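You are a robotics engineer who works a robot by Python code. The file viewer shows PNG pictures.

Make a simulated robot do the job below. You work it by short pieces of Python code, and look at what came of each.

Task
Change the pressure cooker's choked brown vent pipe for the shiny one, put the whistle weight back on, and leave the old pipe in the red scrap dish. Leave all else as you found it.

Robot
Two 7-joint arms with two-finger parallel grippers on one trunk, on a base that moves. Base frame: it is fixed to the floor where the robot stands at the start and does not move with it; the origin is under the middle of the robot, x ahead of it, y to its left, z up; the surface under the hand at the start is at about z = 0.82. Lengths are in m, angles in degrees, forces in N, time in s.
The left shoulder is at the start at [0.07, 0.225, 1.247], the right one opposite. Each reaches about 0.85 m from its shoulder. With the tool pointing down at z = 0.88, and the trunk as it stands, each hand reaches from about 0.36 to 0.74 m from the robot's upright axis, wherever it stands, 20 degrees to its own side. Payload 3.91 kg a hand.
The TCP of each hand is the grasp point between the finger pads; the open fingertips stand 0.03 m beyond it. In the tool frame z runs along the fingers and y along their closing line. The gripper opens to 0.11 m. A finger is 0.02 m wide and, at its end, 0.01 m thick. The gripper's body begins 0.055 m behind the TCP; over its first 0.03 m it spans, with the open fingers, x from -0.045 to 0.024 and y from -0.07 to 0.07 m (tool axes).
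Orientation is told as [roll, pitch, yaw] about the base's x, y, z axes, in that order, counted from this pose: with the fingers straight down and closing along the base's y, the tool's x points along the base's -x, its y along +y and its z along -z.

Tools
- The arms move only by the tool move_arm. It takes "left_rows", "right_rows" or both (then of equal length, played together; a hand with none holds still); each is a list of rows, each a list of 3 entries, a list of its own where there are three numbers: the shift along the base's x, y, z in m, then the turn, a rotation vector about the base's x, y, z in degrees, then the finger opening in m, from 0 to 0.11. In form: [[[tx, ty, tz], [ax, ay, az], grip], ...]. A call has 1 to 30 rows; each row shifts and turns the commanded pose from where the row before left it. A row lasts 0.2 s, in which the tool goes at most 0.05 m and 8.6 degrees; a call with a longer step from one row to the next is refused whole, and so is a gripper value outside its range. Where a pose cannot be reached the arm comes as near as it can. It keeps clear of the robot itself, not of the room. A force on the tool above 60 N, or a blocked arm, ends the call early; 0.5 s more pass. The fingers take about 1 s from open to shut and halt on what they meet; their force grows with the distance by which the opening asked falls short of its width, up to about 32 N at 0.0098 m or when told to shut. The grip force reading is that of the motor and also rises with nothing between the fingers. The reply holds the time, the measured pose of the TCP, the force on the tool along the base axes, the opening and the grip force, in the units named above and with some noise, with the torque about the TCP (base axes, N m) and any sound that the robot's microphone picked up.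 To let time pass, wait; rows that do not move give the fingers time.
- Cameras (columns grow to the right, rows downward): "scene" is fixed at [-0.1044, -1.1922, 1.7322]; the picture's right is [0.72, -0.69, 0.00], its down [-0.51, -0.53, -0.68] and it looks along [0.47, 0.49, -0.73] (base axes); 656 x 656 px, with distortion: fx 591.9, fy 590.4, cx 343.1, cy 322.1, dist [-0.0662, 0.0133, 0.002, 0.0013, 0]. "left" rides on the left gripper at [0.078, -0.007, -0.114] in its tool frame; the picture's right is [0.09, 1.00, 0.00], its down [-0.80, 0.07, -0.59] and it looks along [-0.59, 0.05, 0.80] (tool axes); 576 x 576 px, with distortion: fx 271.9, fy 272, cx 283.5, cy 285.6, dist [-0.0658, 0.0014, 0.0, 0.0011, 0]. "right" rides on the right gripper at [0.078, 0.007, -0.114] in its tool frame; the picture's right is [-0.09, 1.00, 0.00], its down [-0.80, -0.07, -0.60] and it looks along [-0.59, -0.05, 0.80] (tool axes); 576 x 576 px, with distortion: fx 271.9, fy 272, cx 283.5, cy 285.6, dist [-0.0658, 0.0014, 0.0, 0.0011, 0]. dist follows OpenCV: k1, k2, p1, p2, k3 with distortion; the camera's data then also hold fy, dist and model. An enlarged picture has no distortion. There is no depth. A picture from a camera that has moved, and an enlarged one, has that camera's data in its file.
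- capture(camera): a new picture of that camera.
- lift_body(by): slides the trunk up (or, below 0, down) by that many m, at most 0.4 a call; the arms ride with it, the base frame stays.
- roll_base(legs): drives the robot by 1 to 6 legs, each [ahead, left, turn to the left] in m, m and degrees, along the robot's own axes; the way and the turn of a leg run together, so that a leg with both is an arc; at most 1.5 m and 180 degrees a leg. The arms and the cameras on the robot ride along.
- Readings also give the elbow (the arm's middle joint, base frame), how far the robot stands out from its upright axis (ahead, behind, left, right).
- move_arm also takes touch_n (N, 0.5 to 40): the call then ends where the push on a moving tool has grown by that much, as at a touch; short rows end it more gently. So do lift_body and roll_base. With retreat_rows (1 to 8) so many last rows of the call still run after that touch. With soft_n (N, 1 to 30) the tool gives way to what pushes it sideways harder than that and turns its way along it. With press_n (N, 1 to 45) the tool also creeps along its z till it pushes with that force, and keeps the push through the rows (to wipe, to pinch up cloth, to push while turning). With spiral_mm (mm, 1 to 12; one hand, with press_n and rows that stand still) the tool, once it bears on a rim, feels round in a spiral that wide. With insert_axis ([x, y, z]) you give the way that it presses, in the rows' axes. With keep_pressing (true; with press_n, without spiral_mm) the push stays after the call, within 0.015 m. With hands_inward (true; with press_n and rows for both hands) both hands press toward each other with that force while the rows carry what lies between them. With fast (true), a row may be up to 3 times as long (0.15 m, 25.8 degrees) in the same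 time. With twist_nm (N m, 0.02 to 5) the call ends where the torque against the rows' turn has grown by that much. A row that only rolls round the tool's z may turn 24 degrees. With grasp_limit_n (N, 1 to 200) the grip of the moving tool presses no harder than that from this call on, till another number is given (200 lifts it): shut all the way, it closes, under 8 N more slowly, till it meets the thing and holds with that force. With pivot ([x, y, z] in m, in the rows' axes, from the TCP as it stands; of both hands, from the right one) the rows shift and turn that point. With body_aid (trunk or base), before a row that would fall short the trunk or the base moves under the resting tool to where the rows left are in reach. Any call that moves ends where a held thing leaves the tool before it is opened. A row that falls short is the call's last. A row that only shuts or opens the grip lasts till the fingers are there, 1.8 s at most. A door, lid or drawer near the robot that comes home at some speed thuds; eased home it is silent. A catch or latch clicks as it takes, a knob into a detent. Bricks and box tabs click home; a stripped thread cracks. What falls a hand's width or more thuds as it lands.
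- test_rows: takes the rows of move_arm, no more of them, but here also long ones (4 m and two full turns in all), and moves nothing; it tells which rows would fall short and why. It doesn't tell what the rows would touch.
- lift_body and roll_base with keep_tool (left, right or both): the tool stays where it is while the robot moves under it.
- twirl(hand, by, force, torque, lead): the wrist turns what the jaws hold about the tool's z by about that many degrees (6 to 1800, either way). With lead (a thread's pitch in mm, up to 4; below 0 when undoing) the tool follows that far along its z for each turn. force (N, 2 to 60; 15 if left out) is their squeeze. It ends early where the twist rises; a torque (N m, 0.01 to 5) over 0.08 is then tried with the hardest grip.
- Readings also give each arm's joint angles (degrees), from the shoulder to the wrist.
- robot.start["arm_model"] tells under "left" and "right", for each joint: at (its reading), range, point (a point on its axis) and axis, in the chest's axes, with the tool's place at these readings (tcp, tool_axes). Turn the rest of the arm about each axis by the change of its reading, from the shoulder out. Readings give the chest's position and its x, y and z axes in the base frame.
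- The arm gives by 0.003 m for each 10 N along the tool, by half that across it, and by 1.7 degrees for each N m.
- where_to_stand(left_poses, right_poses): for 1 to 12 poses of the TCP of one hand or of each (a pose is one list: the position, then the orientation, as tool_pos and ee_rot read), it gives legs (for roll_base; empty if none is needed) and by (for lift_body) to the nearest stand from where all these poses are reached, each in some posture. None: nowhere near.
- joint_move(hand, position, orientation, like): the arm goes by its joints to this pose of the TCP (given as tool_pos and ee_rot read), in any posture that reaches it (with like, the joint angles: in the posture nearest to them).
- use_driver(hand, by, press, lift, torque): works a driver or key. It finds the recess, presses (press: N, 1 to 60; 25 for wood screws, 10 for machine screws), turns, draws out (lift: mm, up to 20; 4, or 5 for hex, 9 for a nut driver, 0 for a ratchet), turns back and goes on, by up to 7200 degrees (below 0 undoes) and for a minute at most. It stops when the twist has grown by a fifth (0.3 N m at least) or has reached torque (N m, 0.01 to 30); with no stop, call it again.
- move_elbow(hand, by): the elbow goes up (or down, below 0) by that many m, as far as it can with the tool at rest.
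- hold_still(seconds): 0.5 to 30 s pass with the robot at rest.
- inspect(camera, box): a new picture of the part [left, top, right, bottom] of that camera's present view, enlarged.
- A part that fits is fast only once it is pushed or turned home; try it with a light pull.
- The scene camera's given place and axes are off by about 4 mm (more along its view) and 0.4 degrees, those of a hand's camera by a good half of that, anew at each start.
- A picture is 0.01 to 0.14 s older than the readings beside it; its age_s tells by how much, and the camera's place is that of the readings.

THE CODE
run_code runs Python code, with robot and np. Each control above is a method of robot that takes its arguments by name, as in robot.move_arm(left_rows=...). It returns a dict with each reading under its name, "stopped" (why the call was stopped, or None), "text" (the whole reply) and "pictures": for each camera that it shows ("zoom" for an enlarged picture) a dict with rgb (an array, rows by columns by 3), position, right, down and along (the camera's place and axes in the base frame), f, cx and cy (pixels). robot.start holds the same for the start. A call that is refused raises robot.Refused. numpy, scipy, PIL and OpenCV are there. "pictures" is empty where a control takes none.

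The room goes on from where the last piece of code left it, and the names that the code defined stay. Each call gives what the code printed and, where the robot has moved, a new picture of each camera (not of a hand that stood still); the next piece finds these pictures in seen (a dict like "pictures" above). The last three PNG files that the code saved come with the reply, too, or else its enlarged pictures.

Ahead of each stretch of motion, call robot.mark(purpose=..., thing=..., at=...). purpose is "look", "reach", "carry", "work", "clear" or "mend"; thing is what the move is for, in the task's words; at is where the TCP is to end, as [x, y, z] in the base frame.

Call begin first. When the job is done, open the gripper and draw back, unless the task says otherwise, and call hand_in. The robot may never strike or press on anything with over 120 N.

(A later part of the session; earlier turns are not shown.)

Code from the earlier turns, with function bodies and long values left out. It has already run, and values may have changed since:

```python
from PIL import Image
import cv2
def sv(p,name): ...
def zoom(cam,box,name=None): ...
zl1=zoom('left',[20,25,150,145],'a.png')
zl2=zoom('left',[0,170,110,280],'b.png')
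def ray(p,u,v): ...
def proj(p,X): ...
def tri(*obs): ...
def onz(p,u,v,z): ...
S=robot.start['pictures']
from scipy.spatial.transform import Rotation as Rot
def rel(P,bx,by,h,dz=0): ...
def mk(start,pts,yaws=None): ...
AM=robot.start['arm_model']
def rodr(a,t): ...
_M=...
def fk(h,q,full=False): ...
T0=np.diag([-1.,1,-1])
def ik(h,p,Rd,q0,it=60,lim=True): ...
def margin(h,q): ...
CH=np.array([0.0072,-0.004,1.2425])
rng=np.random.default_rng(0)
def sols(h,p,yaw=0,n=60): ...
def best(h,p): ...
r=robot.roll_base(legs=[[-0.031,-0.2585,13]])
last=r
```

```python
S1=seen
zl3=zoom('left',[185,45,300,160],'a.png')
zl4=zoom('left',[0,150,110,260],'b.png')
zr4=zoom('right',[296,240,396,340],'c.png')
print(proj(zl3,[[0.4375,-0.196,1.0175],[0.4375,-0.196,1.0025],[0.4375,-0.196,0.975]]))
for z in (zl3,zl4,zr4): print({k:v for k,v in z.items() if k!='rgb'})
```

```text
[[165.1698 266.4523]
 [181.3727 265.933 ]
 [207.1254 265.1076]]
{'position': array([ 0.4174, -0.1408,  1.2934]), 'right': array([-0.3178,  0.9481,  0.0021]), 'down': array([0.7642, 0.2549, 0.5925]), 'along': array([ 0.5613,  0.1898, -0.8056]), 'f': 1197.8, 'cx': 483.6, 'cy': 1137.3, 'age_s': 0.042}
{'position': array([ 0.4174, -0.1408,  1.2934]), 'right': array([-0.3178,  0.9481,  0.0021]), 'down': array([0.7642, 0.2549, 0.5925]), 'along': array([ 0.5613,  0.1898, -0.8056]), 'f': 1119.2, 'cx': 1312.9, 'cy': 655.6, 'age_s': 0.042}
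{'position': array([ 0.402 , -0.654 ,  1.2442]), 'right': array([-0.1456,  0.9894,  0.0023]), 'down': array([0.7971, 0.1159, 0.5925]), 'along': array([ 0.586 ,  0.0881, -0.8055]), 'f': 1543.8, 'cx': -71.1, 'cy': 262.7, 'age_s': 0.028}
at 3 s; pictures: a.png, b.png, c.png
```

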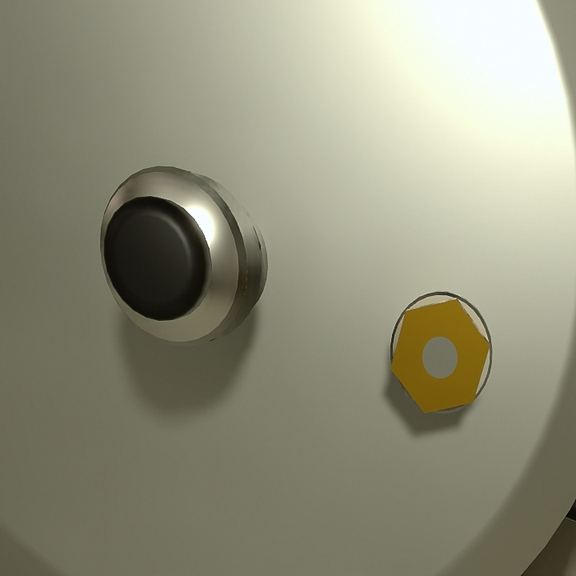

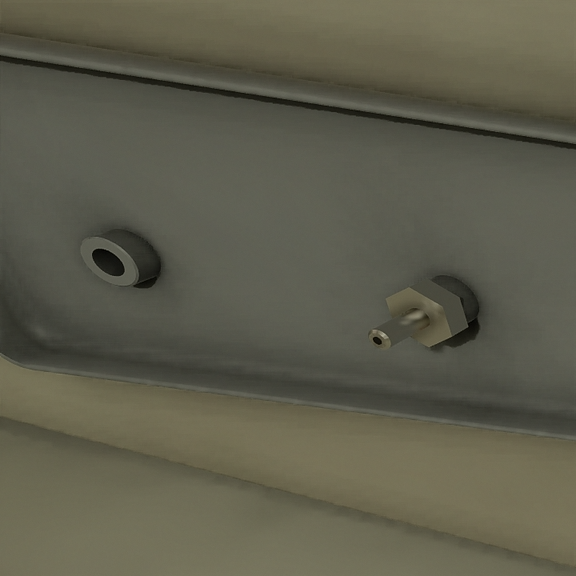

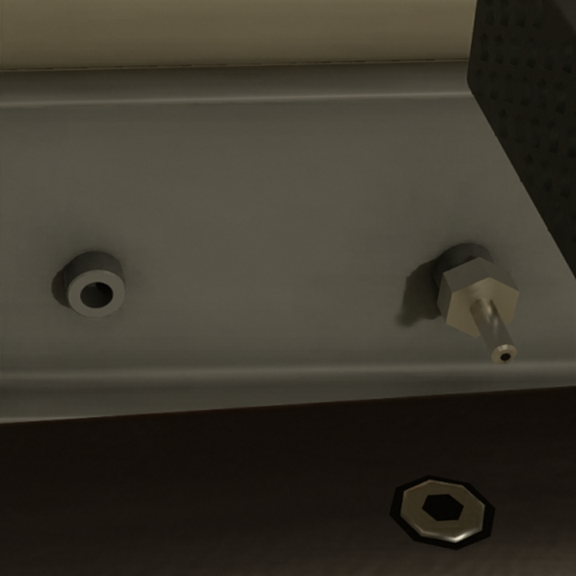

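```python
print('knob',onz(zl3,153,258,1.0175),'shoulder',onz(zl3,171,254,1.002))
print('brass',tri((zl3,440,357),(zl1,466,332)),onz(zl3,440,357,0.971))
print('new tip',tri((zl4,378,340),(zr4,505,356)),tri((zl2,164,362),(zr4,505,356)))
print('new hex',tri((zl4,417,317),(zr4,482,307)))
print('sock',tri((zl4,108,262),(zr4,96,294)))
def pose(h,r=None):
    r=r or last
    return np.array(r[h+'_tool_pos'],float),np.array(r[h+'_ee_rot'],float),float(r[h+'_opening'])
def RE(e): return Rot.from_euler('xyz',e,degrees=True)
def curve(pts,blend=0.5,n=400):
    # polyline with corners rounded by quadratic blends
    pts=[np.array(p,float) for p in pts];out=[pts[0]]
    for i in range(1,len(pts)-1):
        a,b,c=pts[i-1],pts[i],pts[i+1]
        la,lc=np.linalg.norm(a-b),np.linalg.norm(c-b)
        d=blend*min(la,lc)
        p0=b+(a-b)/la*min(blend*la,3*d);p2=b+(c-b)/lc*min(blend*lc,3*d)
        for t in np.linspace(0,1,30): out.append((1-t)**2*p0+2*t*(1-t)*b+t*t*p2)
    out.append(pts[-1]);out=np.array(out)
    s=np.r_[0,np.cumsum(np.linalg.norm(np.diff(out,axis=0),axis=1))]
    return out,s
def plan(h,pts,eul=None,grip=None,n=None,vmax=0.04,wmax=8.0,g0=None,gspan=(0,0.7),rspan=(0,1),start=None):
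    p,e,g=start or pose(h)
    if g0 is not None:g=g0
    if grip is None:grip=g
    C,s=curve([p]+list(pts));L=s[-1]
    rv=np.zeros(3) if eul is None else np.degrees((RE(eul)*RE(e).inv()).as_rotvec())
    def ease(t):
        t=np.clip(t,0,1);a=0.3
        return np.where(t<a,t*t/(2*a),np.where(t>1-a,1-a-(1-t)**2/(2*a),t-a/2))/(1-a)
    if n is None: n=int(max(2,np.ceil(L/vmax/0.7),np.ceil(np.linalg.norm(rv)/wmax/0.7/(rspan[1]-rspan[0]))))
    t=np.arange(n+1)/n;u=ease(t)*L
    P=np.c_[[np.interp(u,s,C[:,k]) for k in range(3)]].T
    ur=ease((t-rspan[0])/(rspan[1]-rspan[0]))
    ug=np.clip((t-gspan[0])/(gspan[1]-gspan[0]),0,1)
    return [[[float(a) for a in P[i+1]-P[i]],[float(a) for a in rv*(ur[i+1]-ur[i])],float(np.clip(g+(grip-g)*ug[i+1],0,0.11))] for i in range(n)]
def show(r,h):
    print('t',r['t'],'stopped:',r['stopped'])
    for k in ('tool_pos','ee_rot','ft_force','wrist_torque','opening','grasp_force','joint angles'): print(' ',h,k,r[h+'_'+k])
    known=set(robot.start.keys())
    for k in r:
        if k not in known: print(' ',k,r[k])
rows=plan('left',[[0.436,-0.198,1.065]],[0,0,-30],0.06)
print(len(rows),robot.test_rows(left_rows=rows+[[[0,0,-0.055],[0,0,0],0.06]])['text'])
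```

```text
knob [ 0.437  -0.1984  1.0175] shoulder [ 0.4363 -0.1984  1.002 ]
brass (array([ 0.438 , -0.1438,  0.9677]), [0.0001, 0.0001]) [ 0.4377 -0.1437  0.971 ]
new tip (array([ 0.6805, -0.4308,  0.8744]), [0.0003, 0.0003]) (array([ 0.6815, -0.4302,  0.8736]), [0.0, 0.0])
new hex (array([ 0.6801, -0.4311,  0.8504]), [0.0002, 0.0002])
sock (array([ 0.7017, -0.553 ,  0.8385]), [0.0002, 0.0002])
8 every row is in reach
at 3 s; pictures: scene
```

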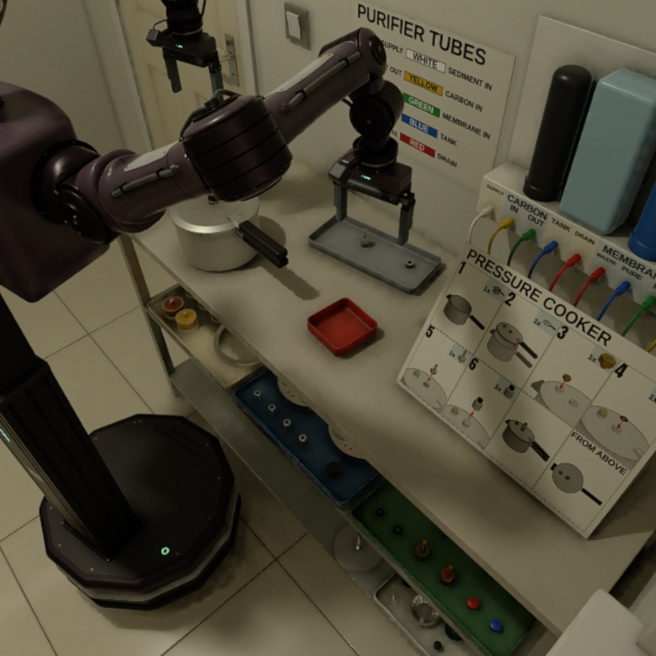

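```python
robot.mark(purpose='reach',thing='whistle weight',at=[0.4365,-0.198,1.01])
rows=plan('left',[[0.4365,-0.198,1.10],[0.4365,-0.198,1.06]],[0,0,-30],0.055)
last=robot.move_arm(left_rows=rows);show(last,'left')
def zat(cam,X,half,name=None):
    p=robot.capture(camera=cam)['pictures'][cam]
    u,v=proj(p,X)[0];W=p['rgb'].shape[0]
    u=np.clip(u,half,W-half);v=np.clip(v,half,W-half)
    return zoom(cam,[int(u-half),int(v-half),int(u+half),int(v+half)],name)
zl5=zat('left',[0.4365,-0.198,0.99],60,'a.png')
print(proj(zl5,[[0.4365,-0.198,z] for z in (1.0175,1.002,0.975,0.957)]))
```

```text
t 5.4 stopped: None
  left tool_pos [0.4345, -0.1978, 1.0622]
  left ee_rot [0.5, 0.2, -30.0]
  left ft_force [0.1, 0.5, 0.6]
  left wrist_torque [0.03, 0.02, 0.01]
  left opening 0.0553
  left grasp_force 0.1
  left joint angles [128.2, 1.5, -118.3, 96.4, -59.1, 34.8, 141.4]
  left joints allow a turn about the tool's z of [180.0, -40.0]
[[292.0282 373.6677]
 [291.8428 326.3238]
 [291.5728 257.3881]
 [291.4221 218.8977]]
at 5 s; pictures: scene, left, a.png
```

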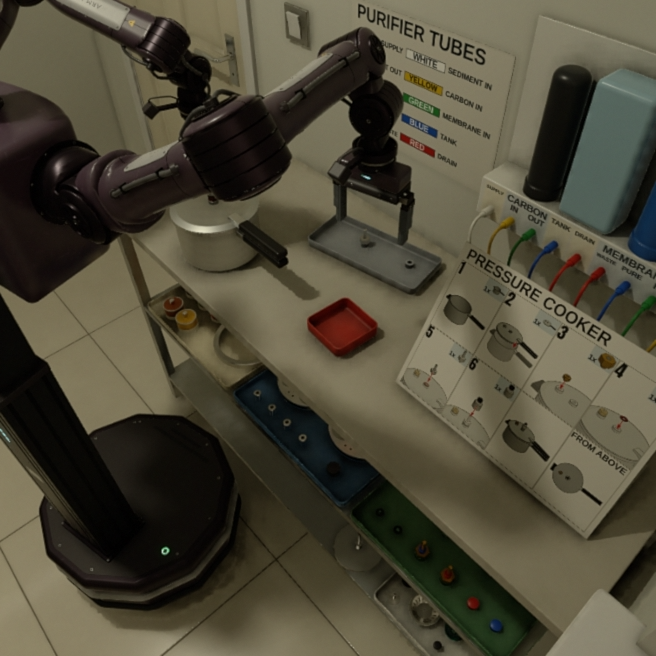

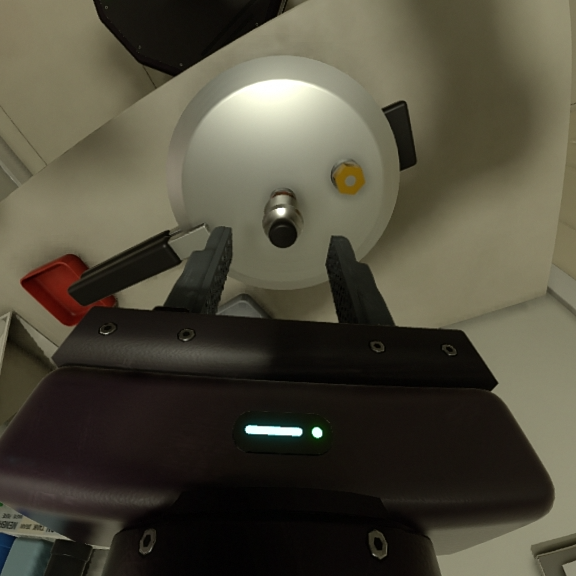

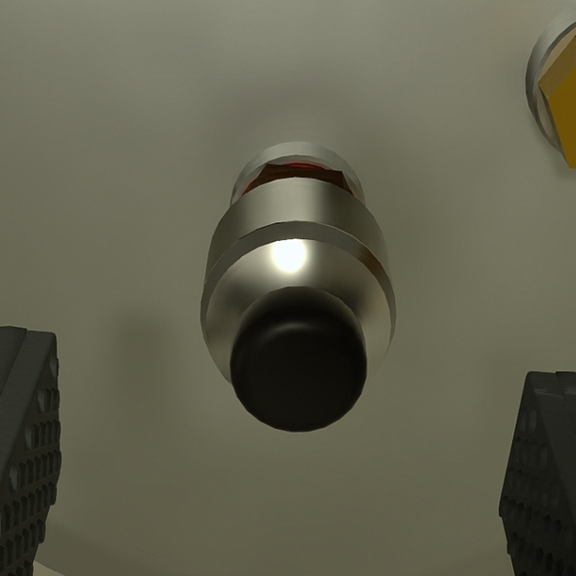

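```python
def circ(c,r,z,n=60):
    t=np.linspace(0,2*np.pi,n+1);return np.c_[c[0]+r*np.cos(t),c[1]+r*np.sin(t),np.full(n+1,z)]
def draw(p,curves,name,scale=1.5,gain=1.0):
    im=cv2.resize(p['rgb'],None,fx=scale,fy=scale,interpolation=cv2.INTER_CUBIC)
    if gain!=1: im=(255*(im/255.)**(1/gain)).astype(np.uint8)
    cols=[(0,255,0),(255,0,255),(0,255,255),(255,255,0),(255,80,80),(80,160,255)]
    for i,c in enumerate(curves):
        uv=((proj(p,c)+0.5)*scale-0.5)*16
        cv2.polylines(im,[uv.round().astype(np.int32)],False,cols[i%6],1,cv2.LINE_AA,4)
    Image.fromarray(im).save(name)
CAM={'left':(np.array([0.078,-0.007,-0.114]),np.array([[0.09,1,0],[-0.8,0.07,-0.59],[-0.59,0.05,0.8]]))}
P=[]
for i in range(6):
    r=robot.capture(camera='left');p=r['pictures']['left']
    print(r.get('left_tool_pos'),r.get('left_ee_rot'),p['position'],p['right'],p['along'])
print(r['text'])
c=onz(zl5,298.5,316,0.9985);print(c)
c=[0.4367,-0.1970]
pp,ee,g=pose('left');Rt=RE(ee).as_matrix()@T0
fing=[np.array([pp+Rt@np.array(v) for v in ([-.01,s*g/2,0.0],[-.01,s*g/2,0.03],[.01,s*g/2,0.03],[.01,s*g/2,0.0])]) for s in (1,-1)]
draw(zl5,[circ(c,0.015,0.998),circ(c,0.015,0.975),circ(c,0.012,0.956),circ(c,0.012,0.949),circ(c,0.0095,1.015)]+fing,'a.png')
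```

```text
None None [ 0.366  -0.1653  1.1768] [0.4204 0.9074 0.0072] [ 0.5401 -0.2438 -0.8055]
None None [ 0.366  -0.1653  1.1768] [0.4204 0.9074 0.0072] [ 0.5401 -0.2438 -0.8055]
None None [ 0.366  -0.1653  1.1768] [0.4204 0.9074 0.0072] [ 0.5401 -0.2438 -0.8055]
None None [ 0.366  -0.1653  1.1768] [0.4204 0.9074 0.0072] [ 0.5401 -0.2438 -0.8055]
None None [ 0.366  -0.1653  1.1768] [0.4204 0.9074 0.0072] [ 0.5401 -0.2438 -0.8055]
None None [ 0.366  -0.1653  1.1768] [0.4204 0.9074 0.0072] [ 0.5401 -0.2438 -0.8055]
taken
[ 0.4369 -0.1971  0.9985]
at 5 s; pictures: a.png
```

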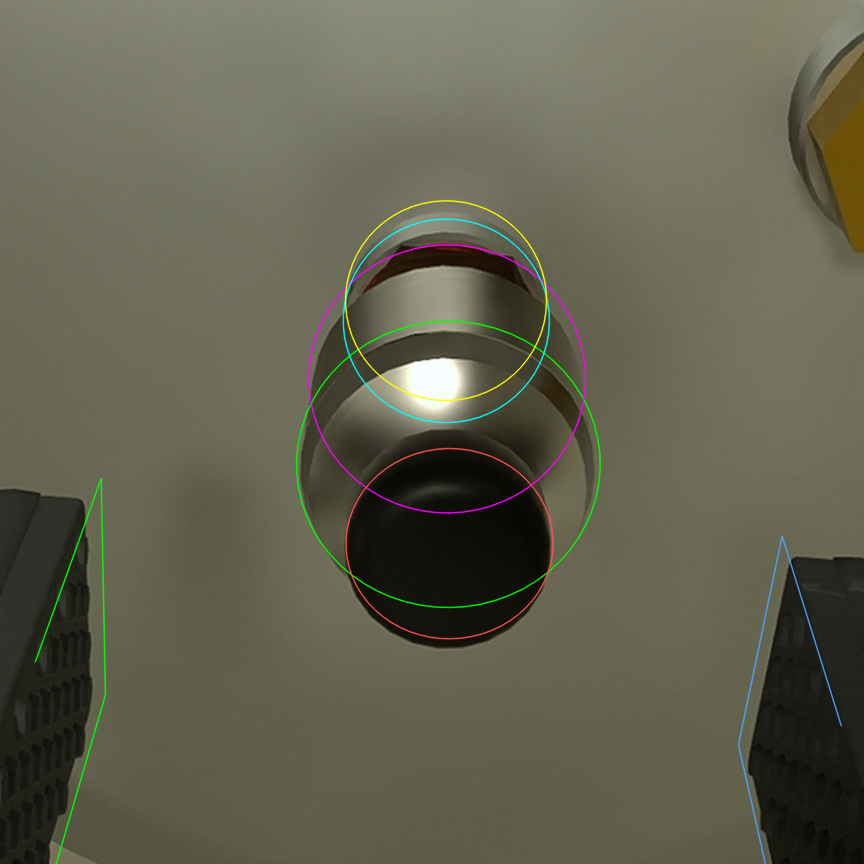

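```python
rows=plan('left',[[0.4362,-0.1972,1.0095]],[0,0,-30],0.045,n=4)
last=robot.move_arm(left_rows=rows);show(last,'left')
pp,ee,g=pose('left')
if np.linalg.norm(pp-[0.4365,-0.1972,1.0095])<0.003:
    last=robot.move_arm(left_rows=[[[0,0,0],[0,0,0],0.0]],grasp_limit_n=20);show(last,'left')
zl6=zat('left',[0.4365,-0.198,0.99],70,'a.png')
```

```text
t 6.7 stopped: None
  left tool_pos [0.4352, -0.1954, 1.0093]
  left ee_rot [-0.3, -0.1, -30.0]
  left ft_force [0.2, 0.7, 0.3]
  left wrist_torque [0.01, 0.0, -0.01]
  left opening 0.0453
  left grasp_force 0.1
  left joint angles [122.3, 0.6, -121.5, 96.5, -55.3, 28.7, 142.5]
  left joints allow a turn about the tool's z of [140.0, -40.0]
t 8.0 stopped: None
  left tool_pos [0.435, -0.1955, 1.0091]
  left ee_rot [-0.3, -0.1, -30.0]
  left ft_force [-0.2, 0.8, 0.4]
  left wrist_torque [0.02, 0.03, 0.03]
  left opening 0.0281
  left grasp_force 17.4
  left joint angles [122.2, 0.7, -121.3, 96.6, -55.3, 28.5, 142.5]
  left_mean force [0.07, 0.01, 0.07]
  right_mean force [0.1, -0.06, 0.11]
  left joints allow a turn about the tool's z of [140.0, -40.0]
at 8 s; pictures: scene, left, a.png
```

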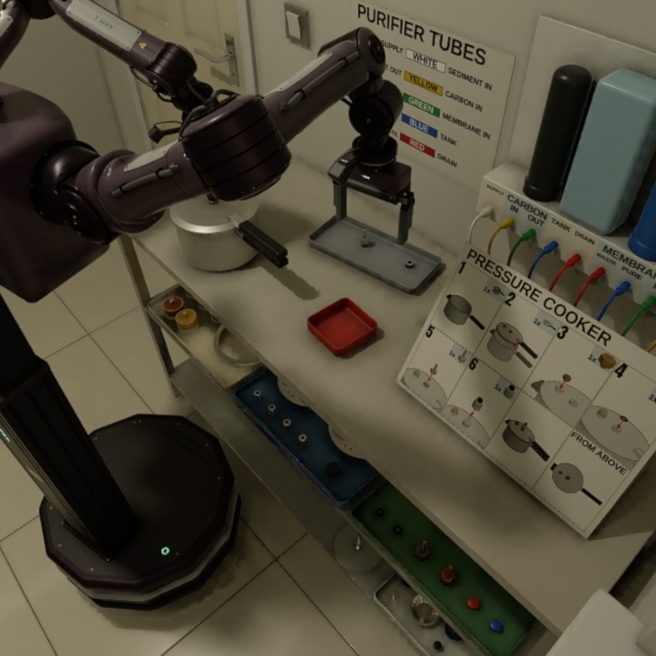

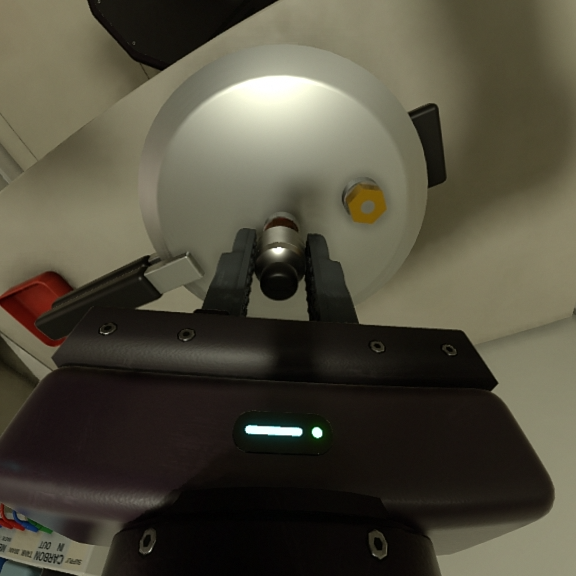

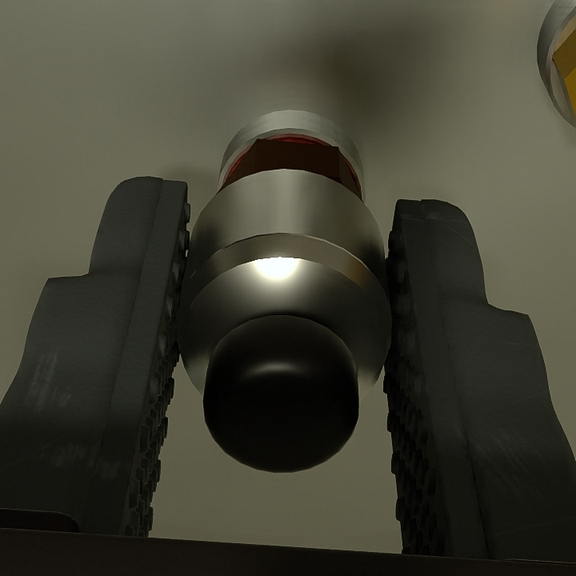

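```python
Wpose=pose('left');Wq=last['left_joint angles'];SL_grip=seen['left']
zl6b=zat('left',[0.438,-0.1438,0.968],48)
robot.mark(purpose='carry',thing='whistle weight',at=[0.41,0.04,1.07])
last=robot.move_arm(left_rows=[[[0,0,0.005],[0,0,0],0.0]]*7,touch_n=8);show(last,'left')
zl7=zat('left',[0.4365,-0.198,0.99],70,'a.png')
```

```text
t 9.9 stopped: None
  left tool_pos [0.4369, -0.1971, 1.0434]
  left ee_rot [-0.4, -0.2, -30.0]
  left ft_force [-0.1, -0.3, -1.0]
  left wrist_torque [0.02, -0.03, -0.02]
  left opening 0.028
  left grasp_force 17.8
  left joint angles [125.6, 1.8, -118.8, 96.5, -58.0, 32.2, 141.4]
  left joints allow a turn about the tool's z of [160.0, -40.0]
at 10 s; pictures: scene, left, a.png
```

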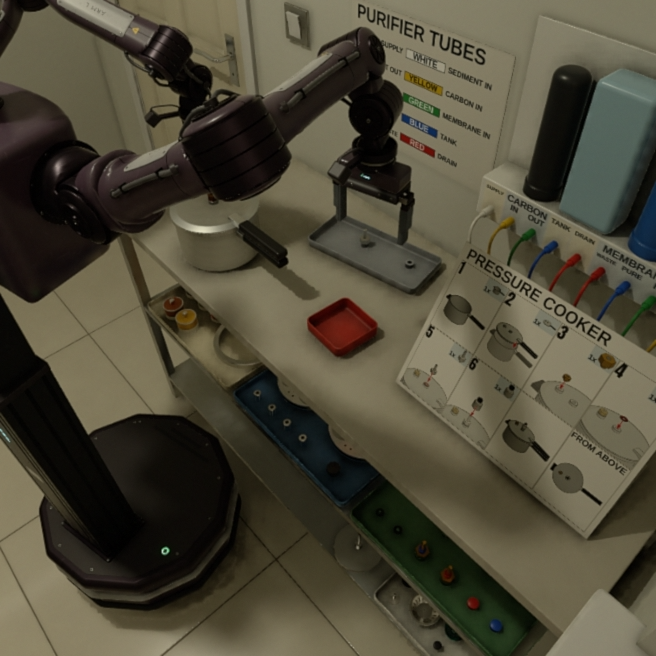

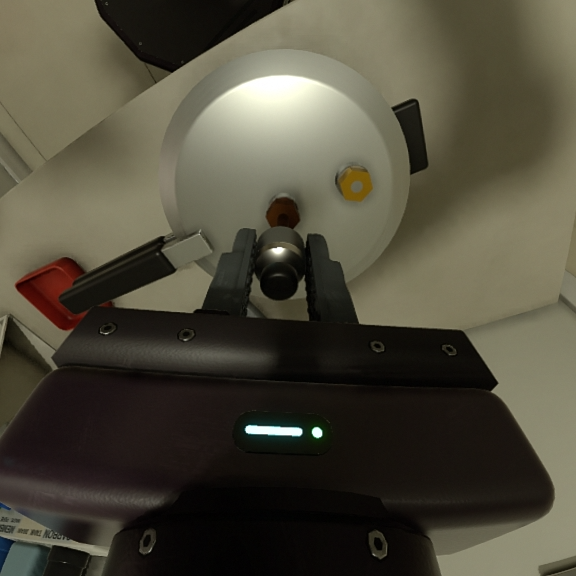

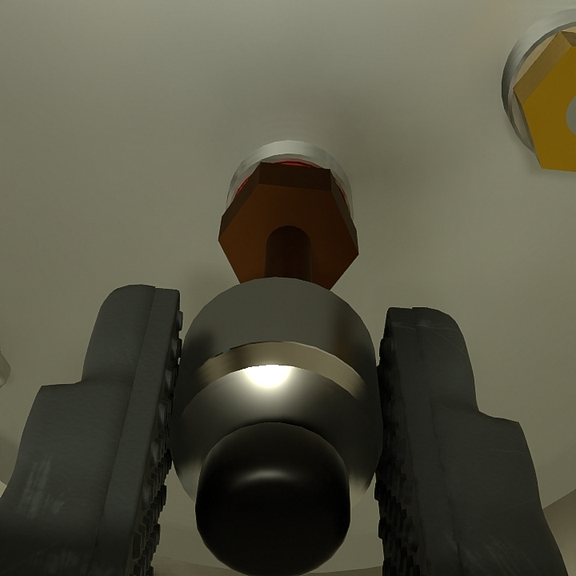

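```python
def hexang(p,uvs,z):
    P=np.array([onz(p,u,v,z) for u,v in uvs]);
    for a,b in zip(P[:-1],P[1:]):
        d=b-a;print('edge',round(np.linalg.norm(d),4),'normal mod 60',round((np.degrees(np.arctan2(d[1],d[0]))+90)%60,1))
    print('centre',(P[0]+P[3])/2, 'diag',np.linalg.norm(P[0]-P[3]), 'normal', round((np.degrees(np.arctan2(*(P[3]-P[0])[[1,0]]))+90)%60,1))
hexang(zl7,[(219,239),(259,184),(332,190),(358,252)],0.971)
rows=plan('left',[[0.437,-0.19,1.085],[0.48,0.06,1.11]],[0,0,-35],0.0,g0=0.0)
print(robot.test_rows(left_rows=rows)['text'])
robot.mark(purpose='carry',thing='whistle weight',at=[0.48,0.06,1.11])
last=robot.move_arm(left_rows=rows);show(last,'left')
zl8=zat('left',[0.4365,-0.198,0.975],48,'a.png')
def tochest(P,r=None):
    r=r or last
    return np.array(r['chest axes'])@(np.array(P)-np.array(r['chest position']))
def fromchest(P,r=None):
    r=r or last
    return np.array(r['chest axes']).T@np.array(P)+np.array(r['chest position'])
Rd=np.array(last['chest axes'])@RE([0,0,120]).as_matrix()@T0
qg,e=ik('right',tochest([0.437,-0.197,1.05]),Rd,[127,12,-121,103,-59,31,74]);print(qg,e)
q0=np.array(last['right_joint angles'])
for t in np.linspace(0,1,11):
    x,R,P,A=fk('right',q0+(qg-q0)*t,True);print(round(t,1),fromchest(x).round(3),(np.array(last['chest axes']).T@R[:,2]).round(2),fromchest(P[3]).round(2))
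```

```text
edge 0.0124 normal mod 60 29.1
edge 0.0127 normal mod 60 30.2
edge 0.0123 normal mod 60 28.6
centre [ 0.436  -0.1983  0.971 ] diag 0.02492007223103498 normal 29.6
every row is in reach
t 12.7 stopped: None
  left tool_pos [0.4796, 0.0613, 1.1095]
  left ee_rot [0.2, 0.3, -34.7]
  left ft_force [0.6, 0.8, -1.2]
  left wrist_torque [0.0, 0.0, -0.02]
  left opening 0.028
  left grasp_force 17.4
  left joint angles [132.6, 26.6, -133.1, 88.3, -70.4, 37.6, 95.5]
  left joints allow a turn about the tool's z of [270.0, -80.0]
[ 128.173    14.7797 -122.6036  106.0447  -59.2029   29.598    72.1626] 1.294624279568369e-06
0.0 [ 0.475 -0.64   1.133] [ 0.  0. -1.] [ 0.19 -0.71  1.4 ]
0.1 [ 0.471 -0.629  1.091] [ 0.02  0.21 -0.98] [ 0.18 -0.74  1.35]
0.2 [ 0.476 -0.584  1.054] [ 0.02  0.4  -0.91] [ 0.19 -0.75  1.29]
0.3 [ 0.486 -0.512  1.031] [-0.02  0.56 -0.83] [ 0.21 -0.75  1.25]
0.4 [ 0.491 -0.427  1.026] [-0.1   0.65 -0.75] [ 0.25 -0.73  1.21]
0.5 [ 0.483 -0.341  1.035] [-0.2   0.67 -0.71] [ 0.3 -0.7  1.2]
0.6 [ 0.463 -0.265  1.049] [-0.29  0.63 -0.72] [ 0.35 -0.65  1.22]
0.7 [ 0.437 -0.211  1.057] [-0.33  0.52 -0.78] [ 0.38 -0.61  1.25]
0.8 [ 0.416 -0.181  1.056] [-0.3   0.37 -0.88] [ 0.4  -0.56  1.3 ]
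0.9 [ 0.414 -0.177  1.049] [-0.19  0.19 -0.96] [ 0.39 -0.51  1.36]
1.0 [ 0.437 -0.197  1.05 ] [ 0.  0. -1.] [ 0.36 -0.46  1.42]
at 13 s; pictures: scene, left, a.png
```

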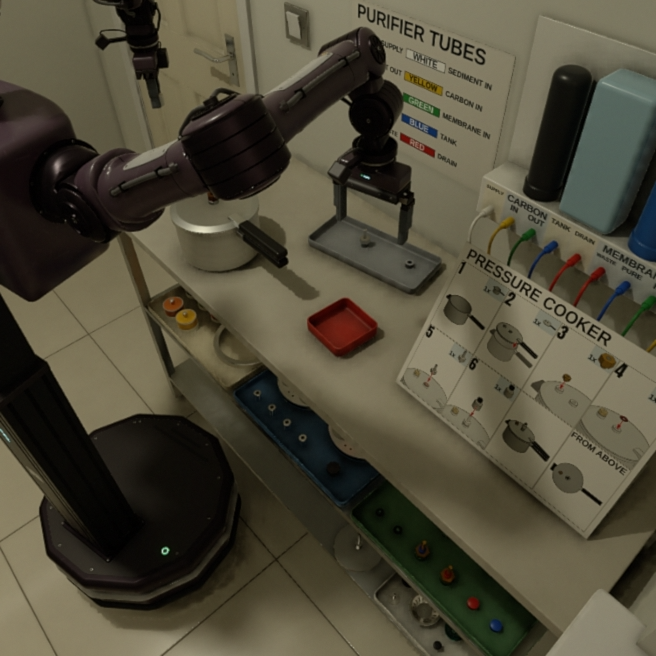

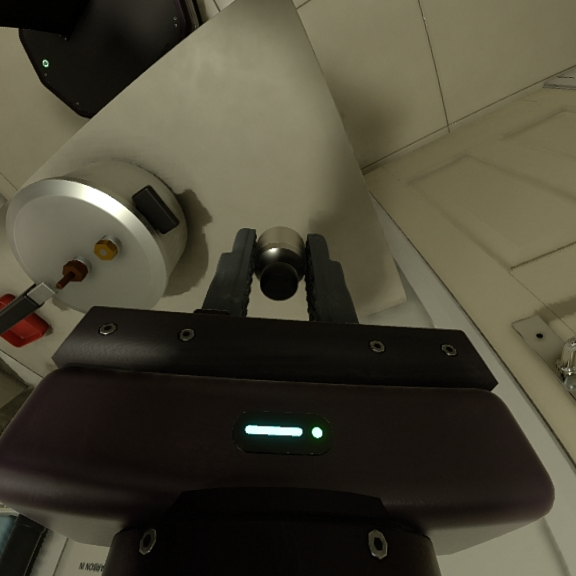

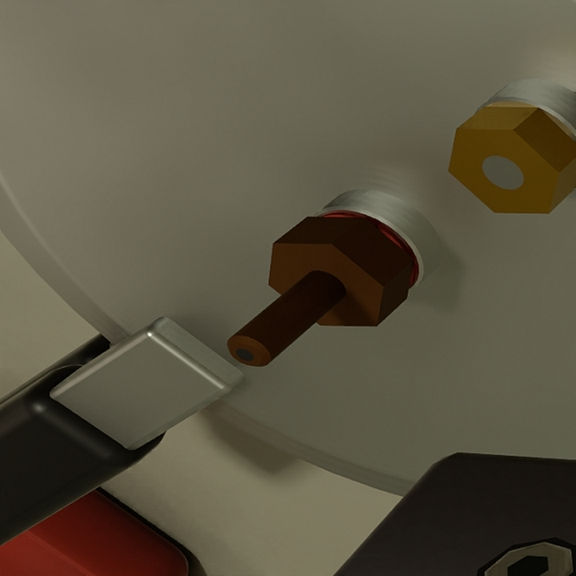

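```python
print('tip',[onz(zl8,244,354,z) for z in (0.99,0.995,1.0)])
hexang(zl8,[(273,243),(330,243),(384,287),(377,326)],0.971)
CA=np.array(last['chest axes'])
tp=np.array([[0,0.065,0.03],[0,-0.065,0.03],[0.11,0,-0.1],[0,0.09,-0.06],[0,-0.09,-0.06]])
for E in ([0.44,-0.22,1.11],[0.44,-0.28,1.12]):
    qg,e=ik('right',tochest(E),Rd,[132,20,-121,108,-62,36,70]);print(qg.round(1),e)
    for t in np.linspace(0,1,11):
        x,R,P,A=fk('right',q0+(qg-q0)*t,True)
        W=np.array([fromchest(x+R@v) for v in tp])
        print(round(t,1),fromchest(x).round(3),'low',W[W[:,2].argmin()].round(3),'ymin',W[W[:,1].argmin()].round(3),'j5',fromchest(P[4]).round(2))
```

```text
tip [array([ 0.4384, -0.2062,  0.99  ]), array([ 0.4378, -0.1996,  0.995 ]), array([ 0.4373, -0.1931,  1.    ])]
edge 0.0121 normal mod 60 29.8
edge 0.013 normal mod 60 29.6
edge 0.0123 normal mod 60 29.3
centre [ 0.4379 -0.1977  0.971 ] diag 0.025101792764661263 normal 29.3
[ 135.7   19.5 -121.   107.4  -64.1   36.7   68.1] 2.228244121503234e-06
0.0 [ 0.475 -0.64   1.133] low [ 0.46  -0.577  1.103] ymin [ 0.496 -0.728  1.193] j5 [ 0.46 -0.61  1.39]
0.1 [ 0.47  -0.628  1.098] low [ 0.487 -0.683  1.056] ymin [ 0.491 -0.726  1.139] j5 [ 0.45 -0.65  1.35]
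0.2 [ 0.475 -0.584  1.067] low [ 0.499 -0.627  1.015] ymin [ 0.505 -0.686  1.088] j5 [ 0.45 -0.66  1.31]
0.3 [ 0.485 -0.516  1.051] low [ 0.517 -0.545  0.994] ymin [ 0.391 -0.618  1.104] j5 [ 0.47 -0.63  1.28]
0.4 [ 0.49  -0.435  1.053] low [ 0.53  -0.449  0.995] ymin [ 0.417 -0.56   1.085] j5 [ 0.49 -0.58  1.26]
0.5 [ 0.485 -0.354  1.067] low [ 0.531 -0.353  1.013] ymin [ 0.441 -0.495  1.084] j5 [ 0.5  -0.51  1.27]
0.6 [ 0.466 -0.283  1.086] low [ 0.516 -0.27   1.036] ymin [ 0.457 -0.431  1.097] j5 [ 0.5  -0.44  1.29]
0.7 [ 0.442 -0.232  1.098] low [ 0.494 -0.209  1.055] ymin [ 0.466 -0.378  1.118] j5 [ 0.48 -0.36  1.31]
0.8 [ 0.424 -0.204  1.103] low [ 0.476 -0.175  1.064] ymin [ 0.472 -0.339  1.142] j5 [ 0.46 -0.3   1.34]
0.9 [ 0.421 -0.201  1.102] low [ 0.475 -0.168  1.068] ymin [ 0.481 -0.318  1.171] j5 [ 0.42 -0.25  1.35]
1.0 [ 0.44 -0.22  1.11] low [ 0.496 -0.188  1.08 ] ymin [ 0.495 -0.315  1.21 ] j5 [ 0.4  -0.23  1.36]
[ 140.7   29.4 -124.5  114.6  -66.4   36.5   62.9] 4.8307028865075906e-08
0.0 [ 0.475 -0.64   1.133] low [ 0.46  -0.577  1.103] ymin [ 0.496 -0.728  1.193] j5 [ 0.46 -0.61  1.39]
0.1 [ 0.466 -0.63   1.102] low [ 0.485 -0.686  1.06 ] ymin [ 0.489 -0.727  1.144] j5 [ 0.44 -0.65  1.36]
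0.2 [ 0.468 -0.59   1.073] low [ 0.493 -0.635  1.023] ymin [ 0.5   -0.69   1.097] j5 [ 0.44 -0.65  1.32]
0.3 [ 0.475 -0.527  1.057] low [ 0.509 -0.559  1.002] ymin [ 0.382 -0.63   1.113] j5 [ 0.46 -0.63  1.29]
0.4 [ 0.479 -0.454  1.058] low [ 0.521 -0.47   1.002] ymin [ 0.407 -0.579  1.094] j5 [ 0.47 -0.59  1.28]
0.5 [ 0.474 -0.38   1.07 ] low [ 0.523 -0.381  1.018] ymin [ 0.431 -0.521  1.092] j5 [ 0.48 -0.53  1.28]
0.6 [ 0.459 -0.318  1.087] low [ 0.511 -0.306  1.04 ] ymin [ 0.45  -0.465  1.103] j5 [ 0.48 -0.46  1.3 ]
0.7 [ 0.439 -0.274  1.099] low [ 0.493 -0.251  1.058] ymin [ 0.462 -0.418  1.123] j5 [ 0.47 -0.4   1.32]
0.8 [ 0.425 -0.252  1.105] low [ 0.479 -0.223  1.068] ymin [ 0.472 -0.386  1.149] j5 [ 0.45 -0.34  1.34]
0.9 [ 0.424 -0.255  1.108] low [ 0.478 -0.222  1.075] ymin [ 0.483 -0.372  1.18 ] j5 [ 0.42 -0.3   1.36]
1.0 [ 0.44 -0.28  1.12] low [ 0.496 -0.247  1.09 ] ymin [ 0.495 -0.375  1.22 ] j5 [ 0.4  -0.28  1.37]
at 13 s; pictures: none, as the robot has not moved
```

```python
robot.mark(purpose='reach',thing='choked brown vent pipe',at=[0.437,-0.1975,0.991])
last=robot.joint_move(hand='right',position=[0.44,-0.215,1.11],orientation=[0,0,119.6],like=[135.5,19,-121,107,-64,36.7,68.5]);show(last,'right')
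print(last['text'])
zr9=zat('right',[0.4365,-0.198,0.975],48,'a.png')
```

```text
t 18.2 stopped: None
  right tool_pos [0.4403, -0.2141, 1.1106]
  right ee_rot [0.1, 0.1, 119.5]
  right ft_force [0.4, 1.5, 0.4]
  right wrist_torque [0.01, 0.03, 0.03]
  right opening 0.1101
  right grasp_force 0.0
  right joint angles [135.6, 19.0, -119.8, 107.4, -64.9, 36.8, 69.2]
t: 18.2
left_tool_pos: [0.4794, 0.0616, 1.1091]
left_ee_rot: [0.1, 0.2, -34.7]
left_ft_force: [0.0, 0.2, -1.0]
left_wrist_torque: [0.02, 0.0, 0.04]
left_opening: 0.028
left_grasp_force: 17.8
left_joint angles: [132.7, 26.7, -133.1, 88.6, -70.4, 37.5, 95.7]
left_elbow: [0.1938, 0.142, 1.4234]
right_tool_pos: [0.4403, -0.2141, 1.1106]
right_ee_rot: [0.1, 0.1, 119.5]
right_ft_force: [0.4, 1.5, 0.4]
right_wrist_torque: [0.01, 0.03, 0.03]
right_opening: 0.1101
right_grasp_force: 0.0
right_joint angles: [135.6, 19.0, -119.8, 107.4, -64.9, 36.8, 69.2]
right_elbow: [0.3419, -0.494, 1.4467]
trunk travel left (down, up): [-0.742, 0.198]
robot x, y, heading: [-0.0016, -0.2594, 13.4]
stands out: [0.6, 0.265, 0.428, 0.376]
chest position: [0.0032, -0.2567, 1.2468]
chest axes: [[0.9725, 0.2327, -0.0044], [-0.2327, 0.9725, -0.0005], [0.0042, 0.0015, 1.0]]
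at 18 s; pictures: scene, right, a.png
```

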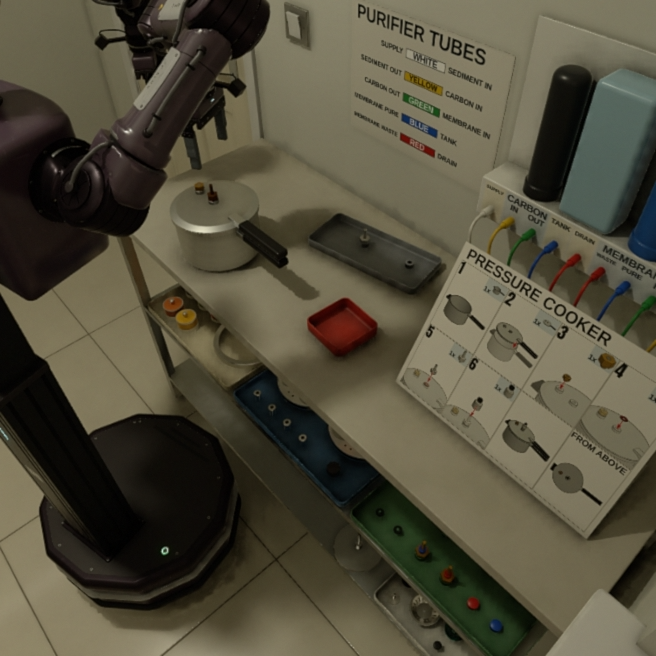

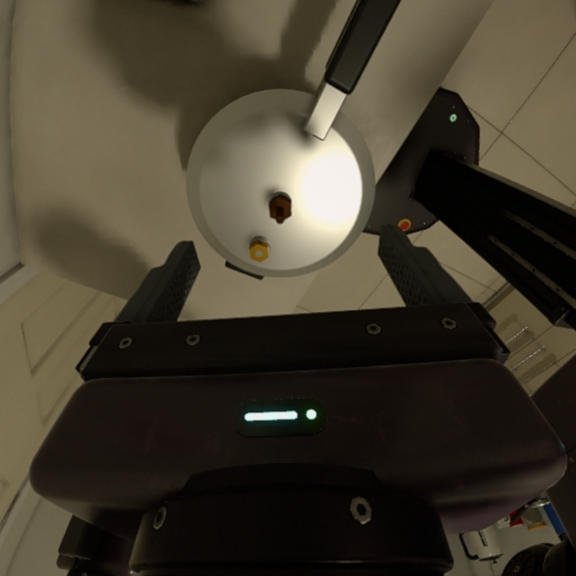

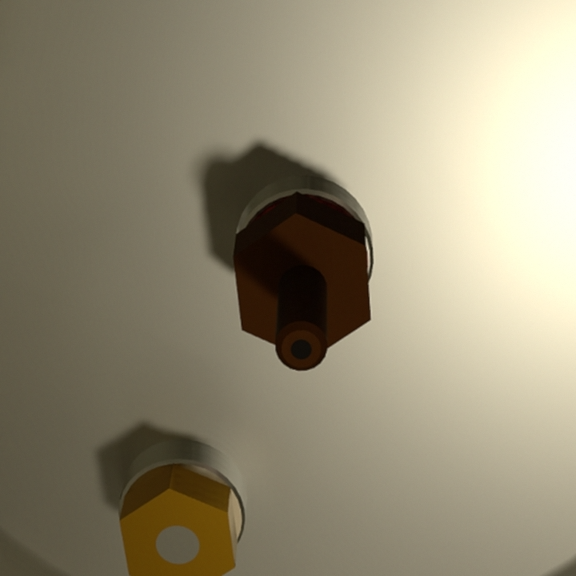

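```python
print('hex',tri((zr9,303,287),(zl8,325,284)),'tip',tri((zr9,301.5,349),(zl8,244,354)),'brass',tri((zr9,177.5,544.5),(zl8,503,172)))
print(onz(zr9,303,287,0.971),onz(zr9,301.5,349,0.9965))
hexang(zr9,[(234,257),(296,213),(364,245),(371,319)],0.971)
zs10=zoom('scene',[180,165,240,225],'b.png')
def hexc(c,R,a0,z):
    t=np.radians(a0+30+60*np.arange(7));return np.c_[c[0]+R*np.cos(t),c[1]+R*np.sin(t),np.full(7,z)]
c=[0.4379,-0.1977]
draw(zl8,[hexc(c,0.0125,29.6,0.971),hexc(c,0.0125,29.6,0.960),circ(c,0.012,0.958),circ(c,0.012,0.951),circ(c,0.004,0.9955)],'a.png',gain=1.6)
```

```text
hex (array([ 0.4361, -0.198 ,  0.971 ]), [0.0014, 0.0014]) tip (array([ 0.4363, -0.198 ,  0.9965]), [0.0014, 0.0014]) brass (array([ 0.437 , -0.1431,  0.9684]), [0.0015, 0.0015])
[ 0.4347 -0.1982  0.971 ] [ 0.4348 -0.1982  0.9965]
edge 0.0124 normal mod 60 29.5
edge 0.0121 normal mod 60 28.6
edge 0.0125 normal mod 60 30.9
centre [ 0.4346 -0.1981  0.971 ] diag 0.02480181444975346 normal 29.3
at 18 s; pictures: b.png, a.png
```

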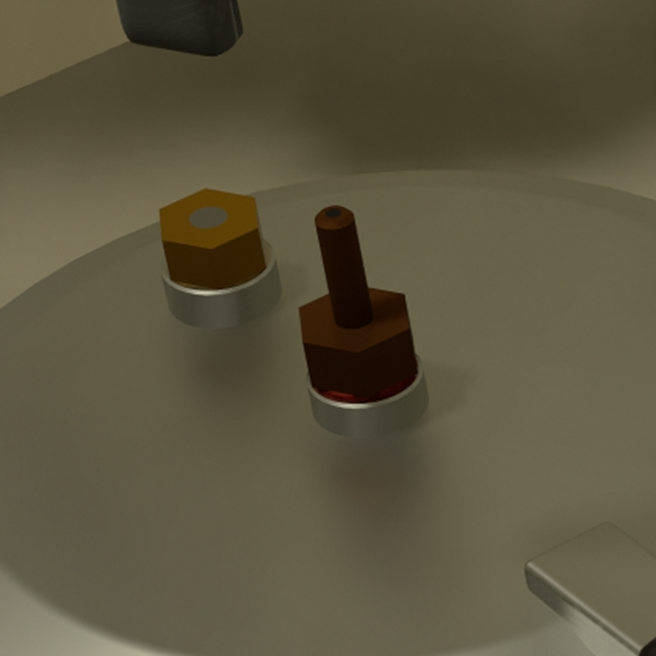

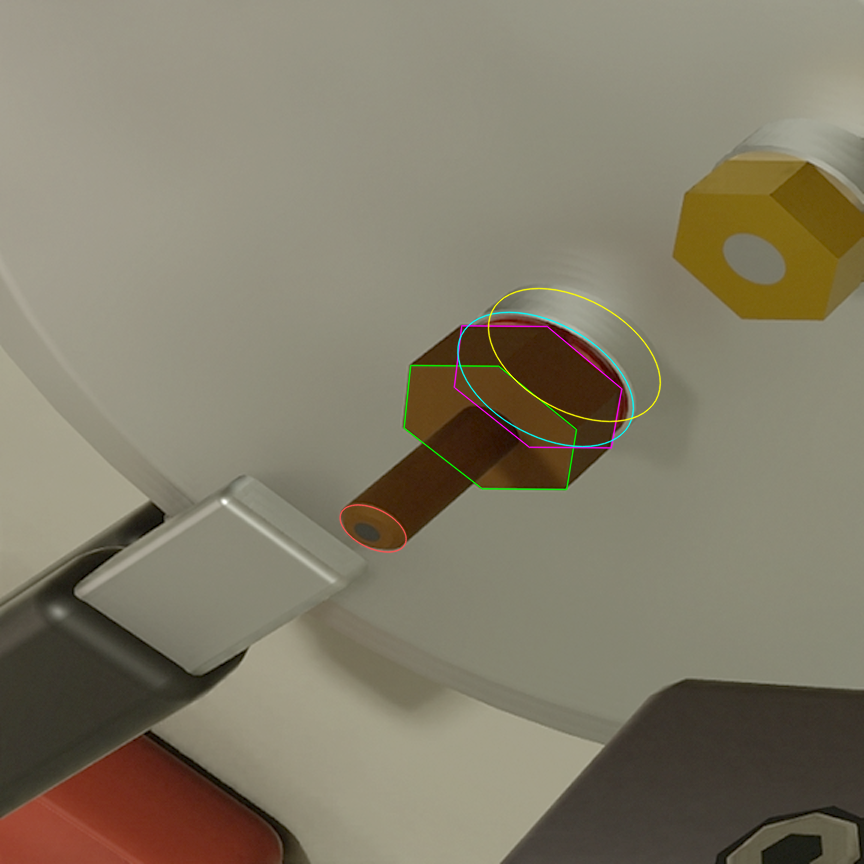

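```python
zfa=zoom('right',[150,220,246,316]);zfb=zoom('right',[350,205,446,301]);pose_f=pose('right')
rows=plan('right',[[0.4355,-0.198,1.05],[0.4355,-0.198,0.9945]],[0,0,119.5],0.036,n=7,gspan=(0,0.6))
last=robot.move_arm(right_rows=rows);show(last,'right')
zr11=zat('right',[0.4355,-0.198,0.975],55)
zl11=zat('left',[0.4375,-0.198,0.975],48)
zs11=zoom('scene',[180,165,240,225],'c.png')
def fingers(h,r=None):
    pp,ee,g=pose(h,r);Rt=RE(ee).as_matrix()@T0
    return [np.array([pp+Rt@np.array(v) for v in ([-.01,s*g/2,0.0],[-.01,s*g/2,0.03],[.01,s*g/2,0.03],[.01,s*g/2,0.0])]) for s in (1,-1)]
c=pose('right')[0]
draw(zr11,[hexc(c,0.0125,29.6,0.971),hexc(c,0.0125,29.6,0.960),circ(c,0.004,0.9955)]+fingers('right'),'a.png',gain=1.8)
draw(zl11,fingers('right'),'b.png',gain=1.8)
```

```text
t 20.2 stopped: None
  right tool_pos [0.4331, -0.1981, 0.9937]
  right ee_rot [-0.1, 0.0, 119.5]
  right ft_force [0.2, -0.2, 0.2]
  right wrist_torque [-0.03, -0.01, 0.0]
  right opening 0.0361
  right grasp_force 0.1
  right joint angles [121.6, 14.2, -124.1, 107.2, -56.9, 21.8, 74.1]
  right joints allow a turn about the tool's z of [100.0, -260.0]
at 20 s; pictures: scene, right, c.png, a.png, b.png
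```

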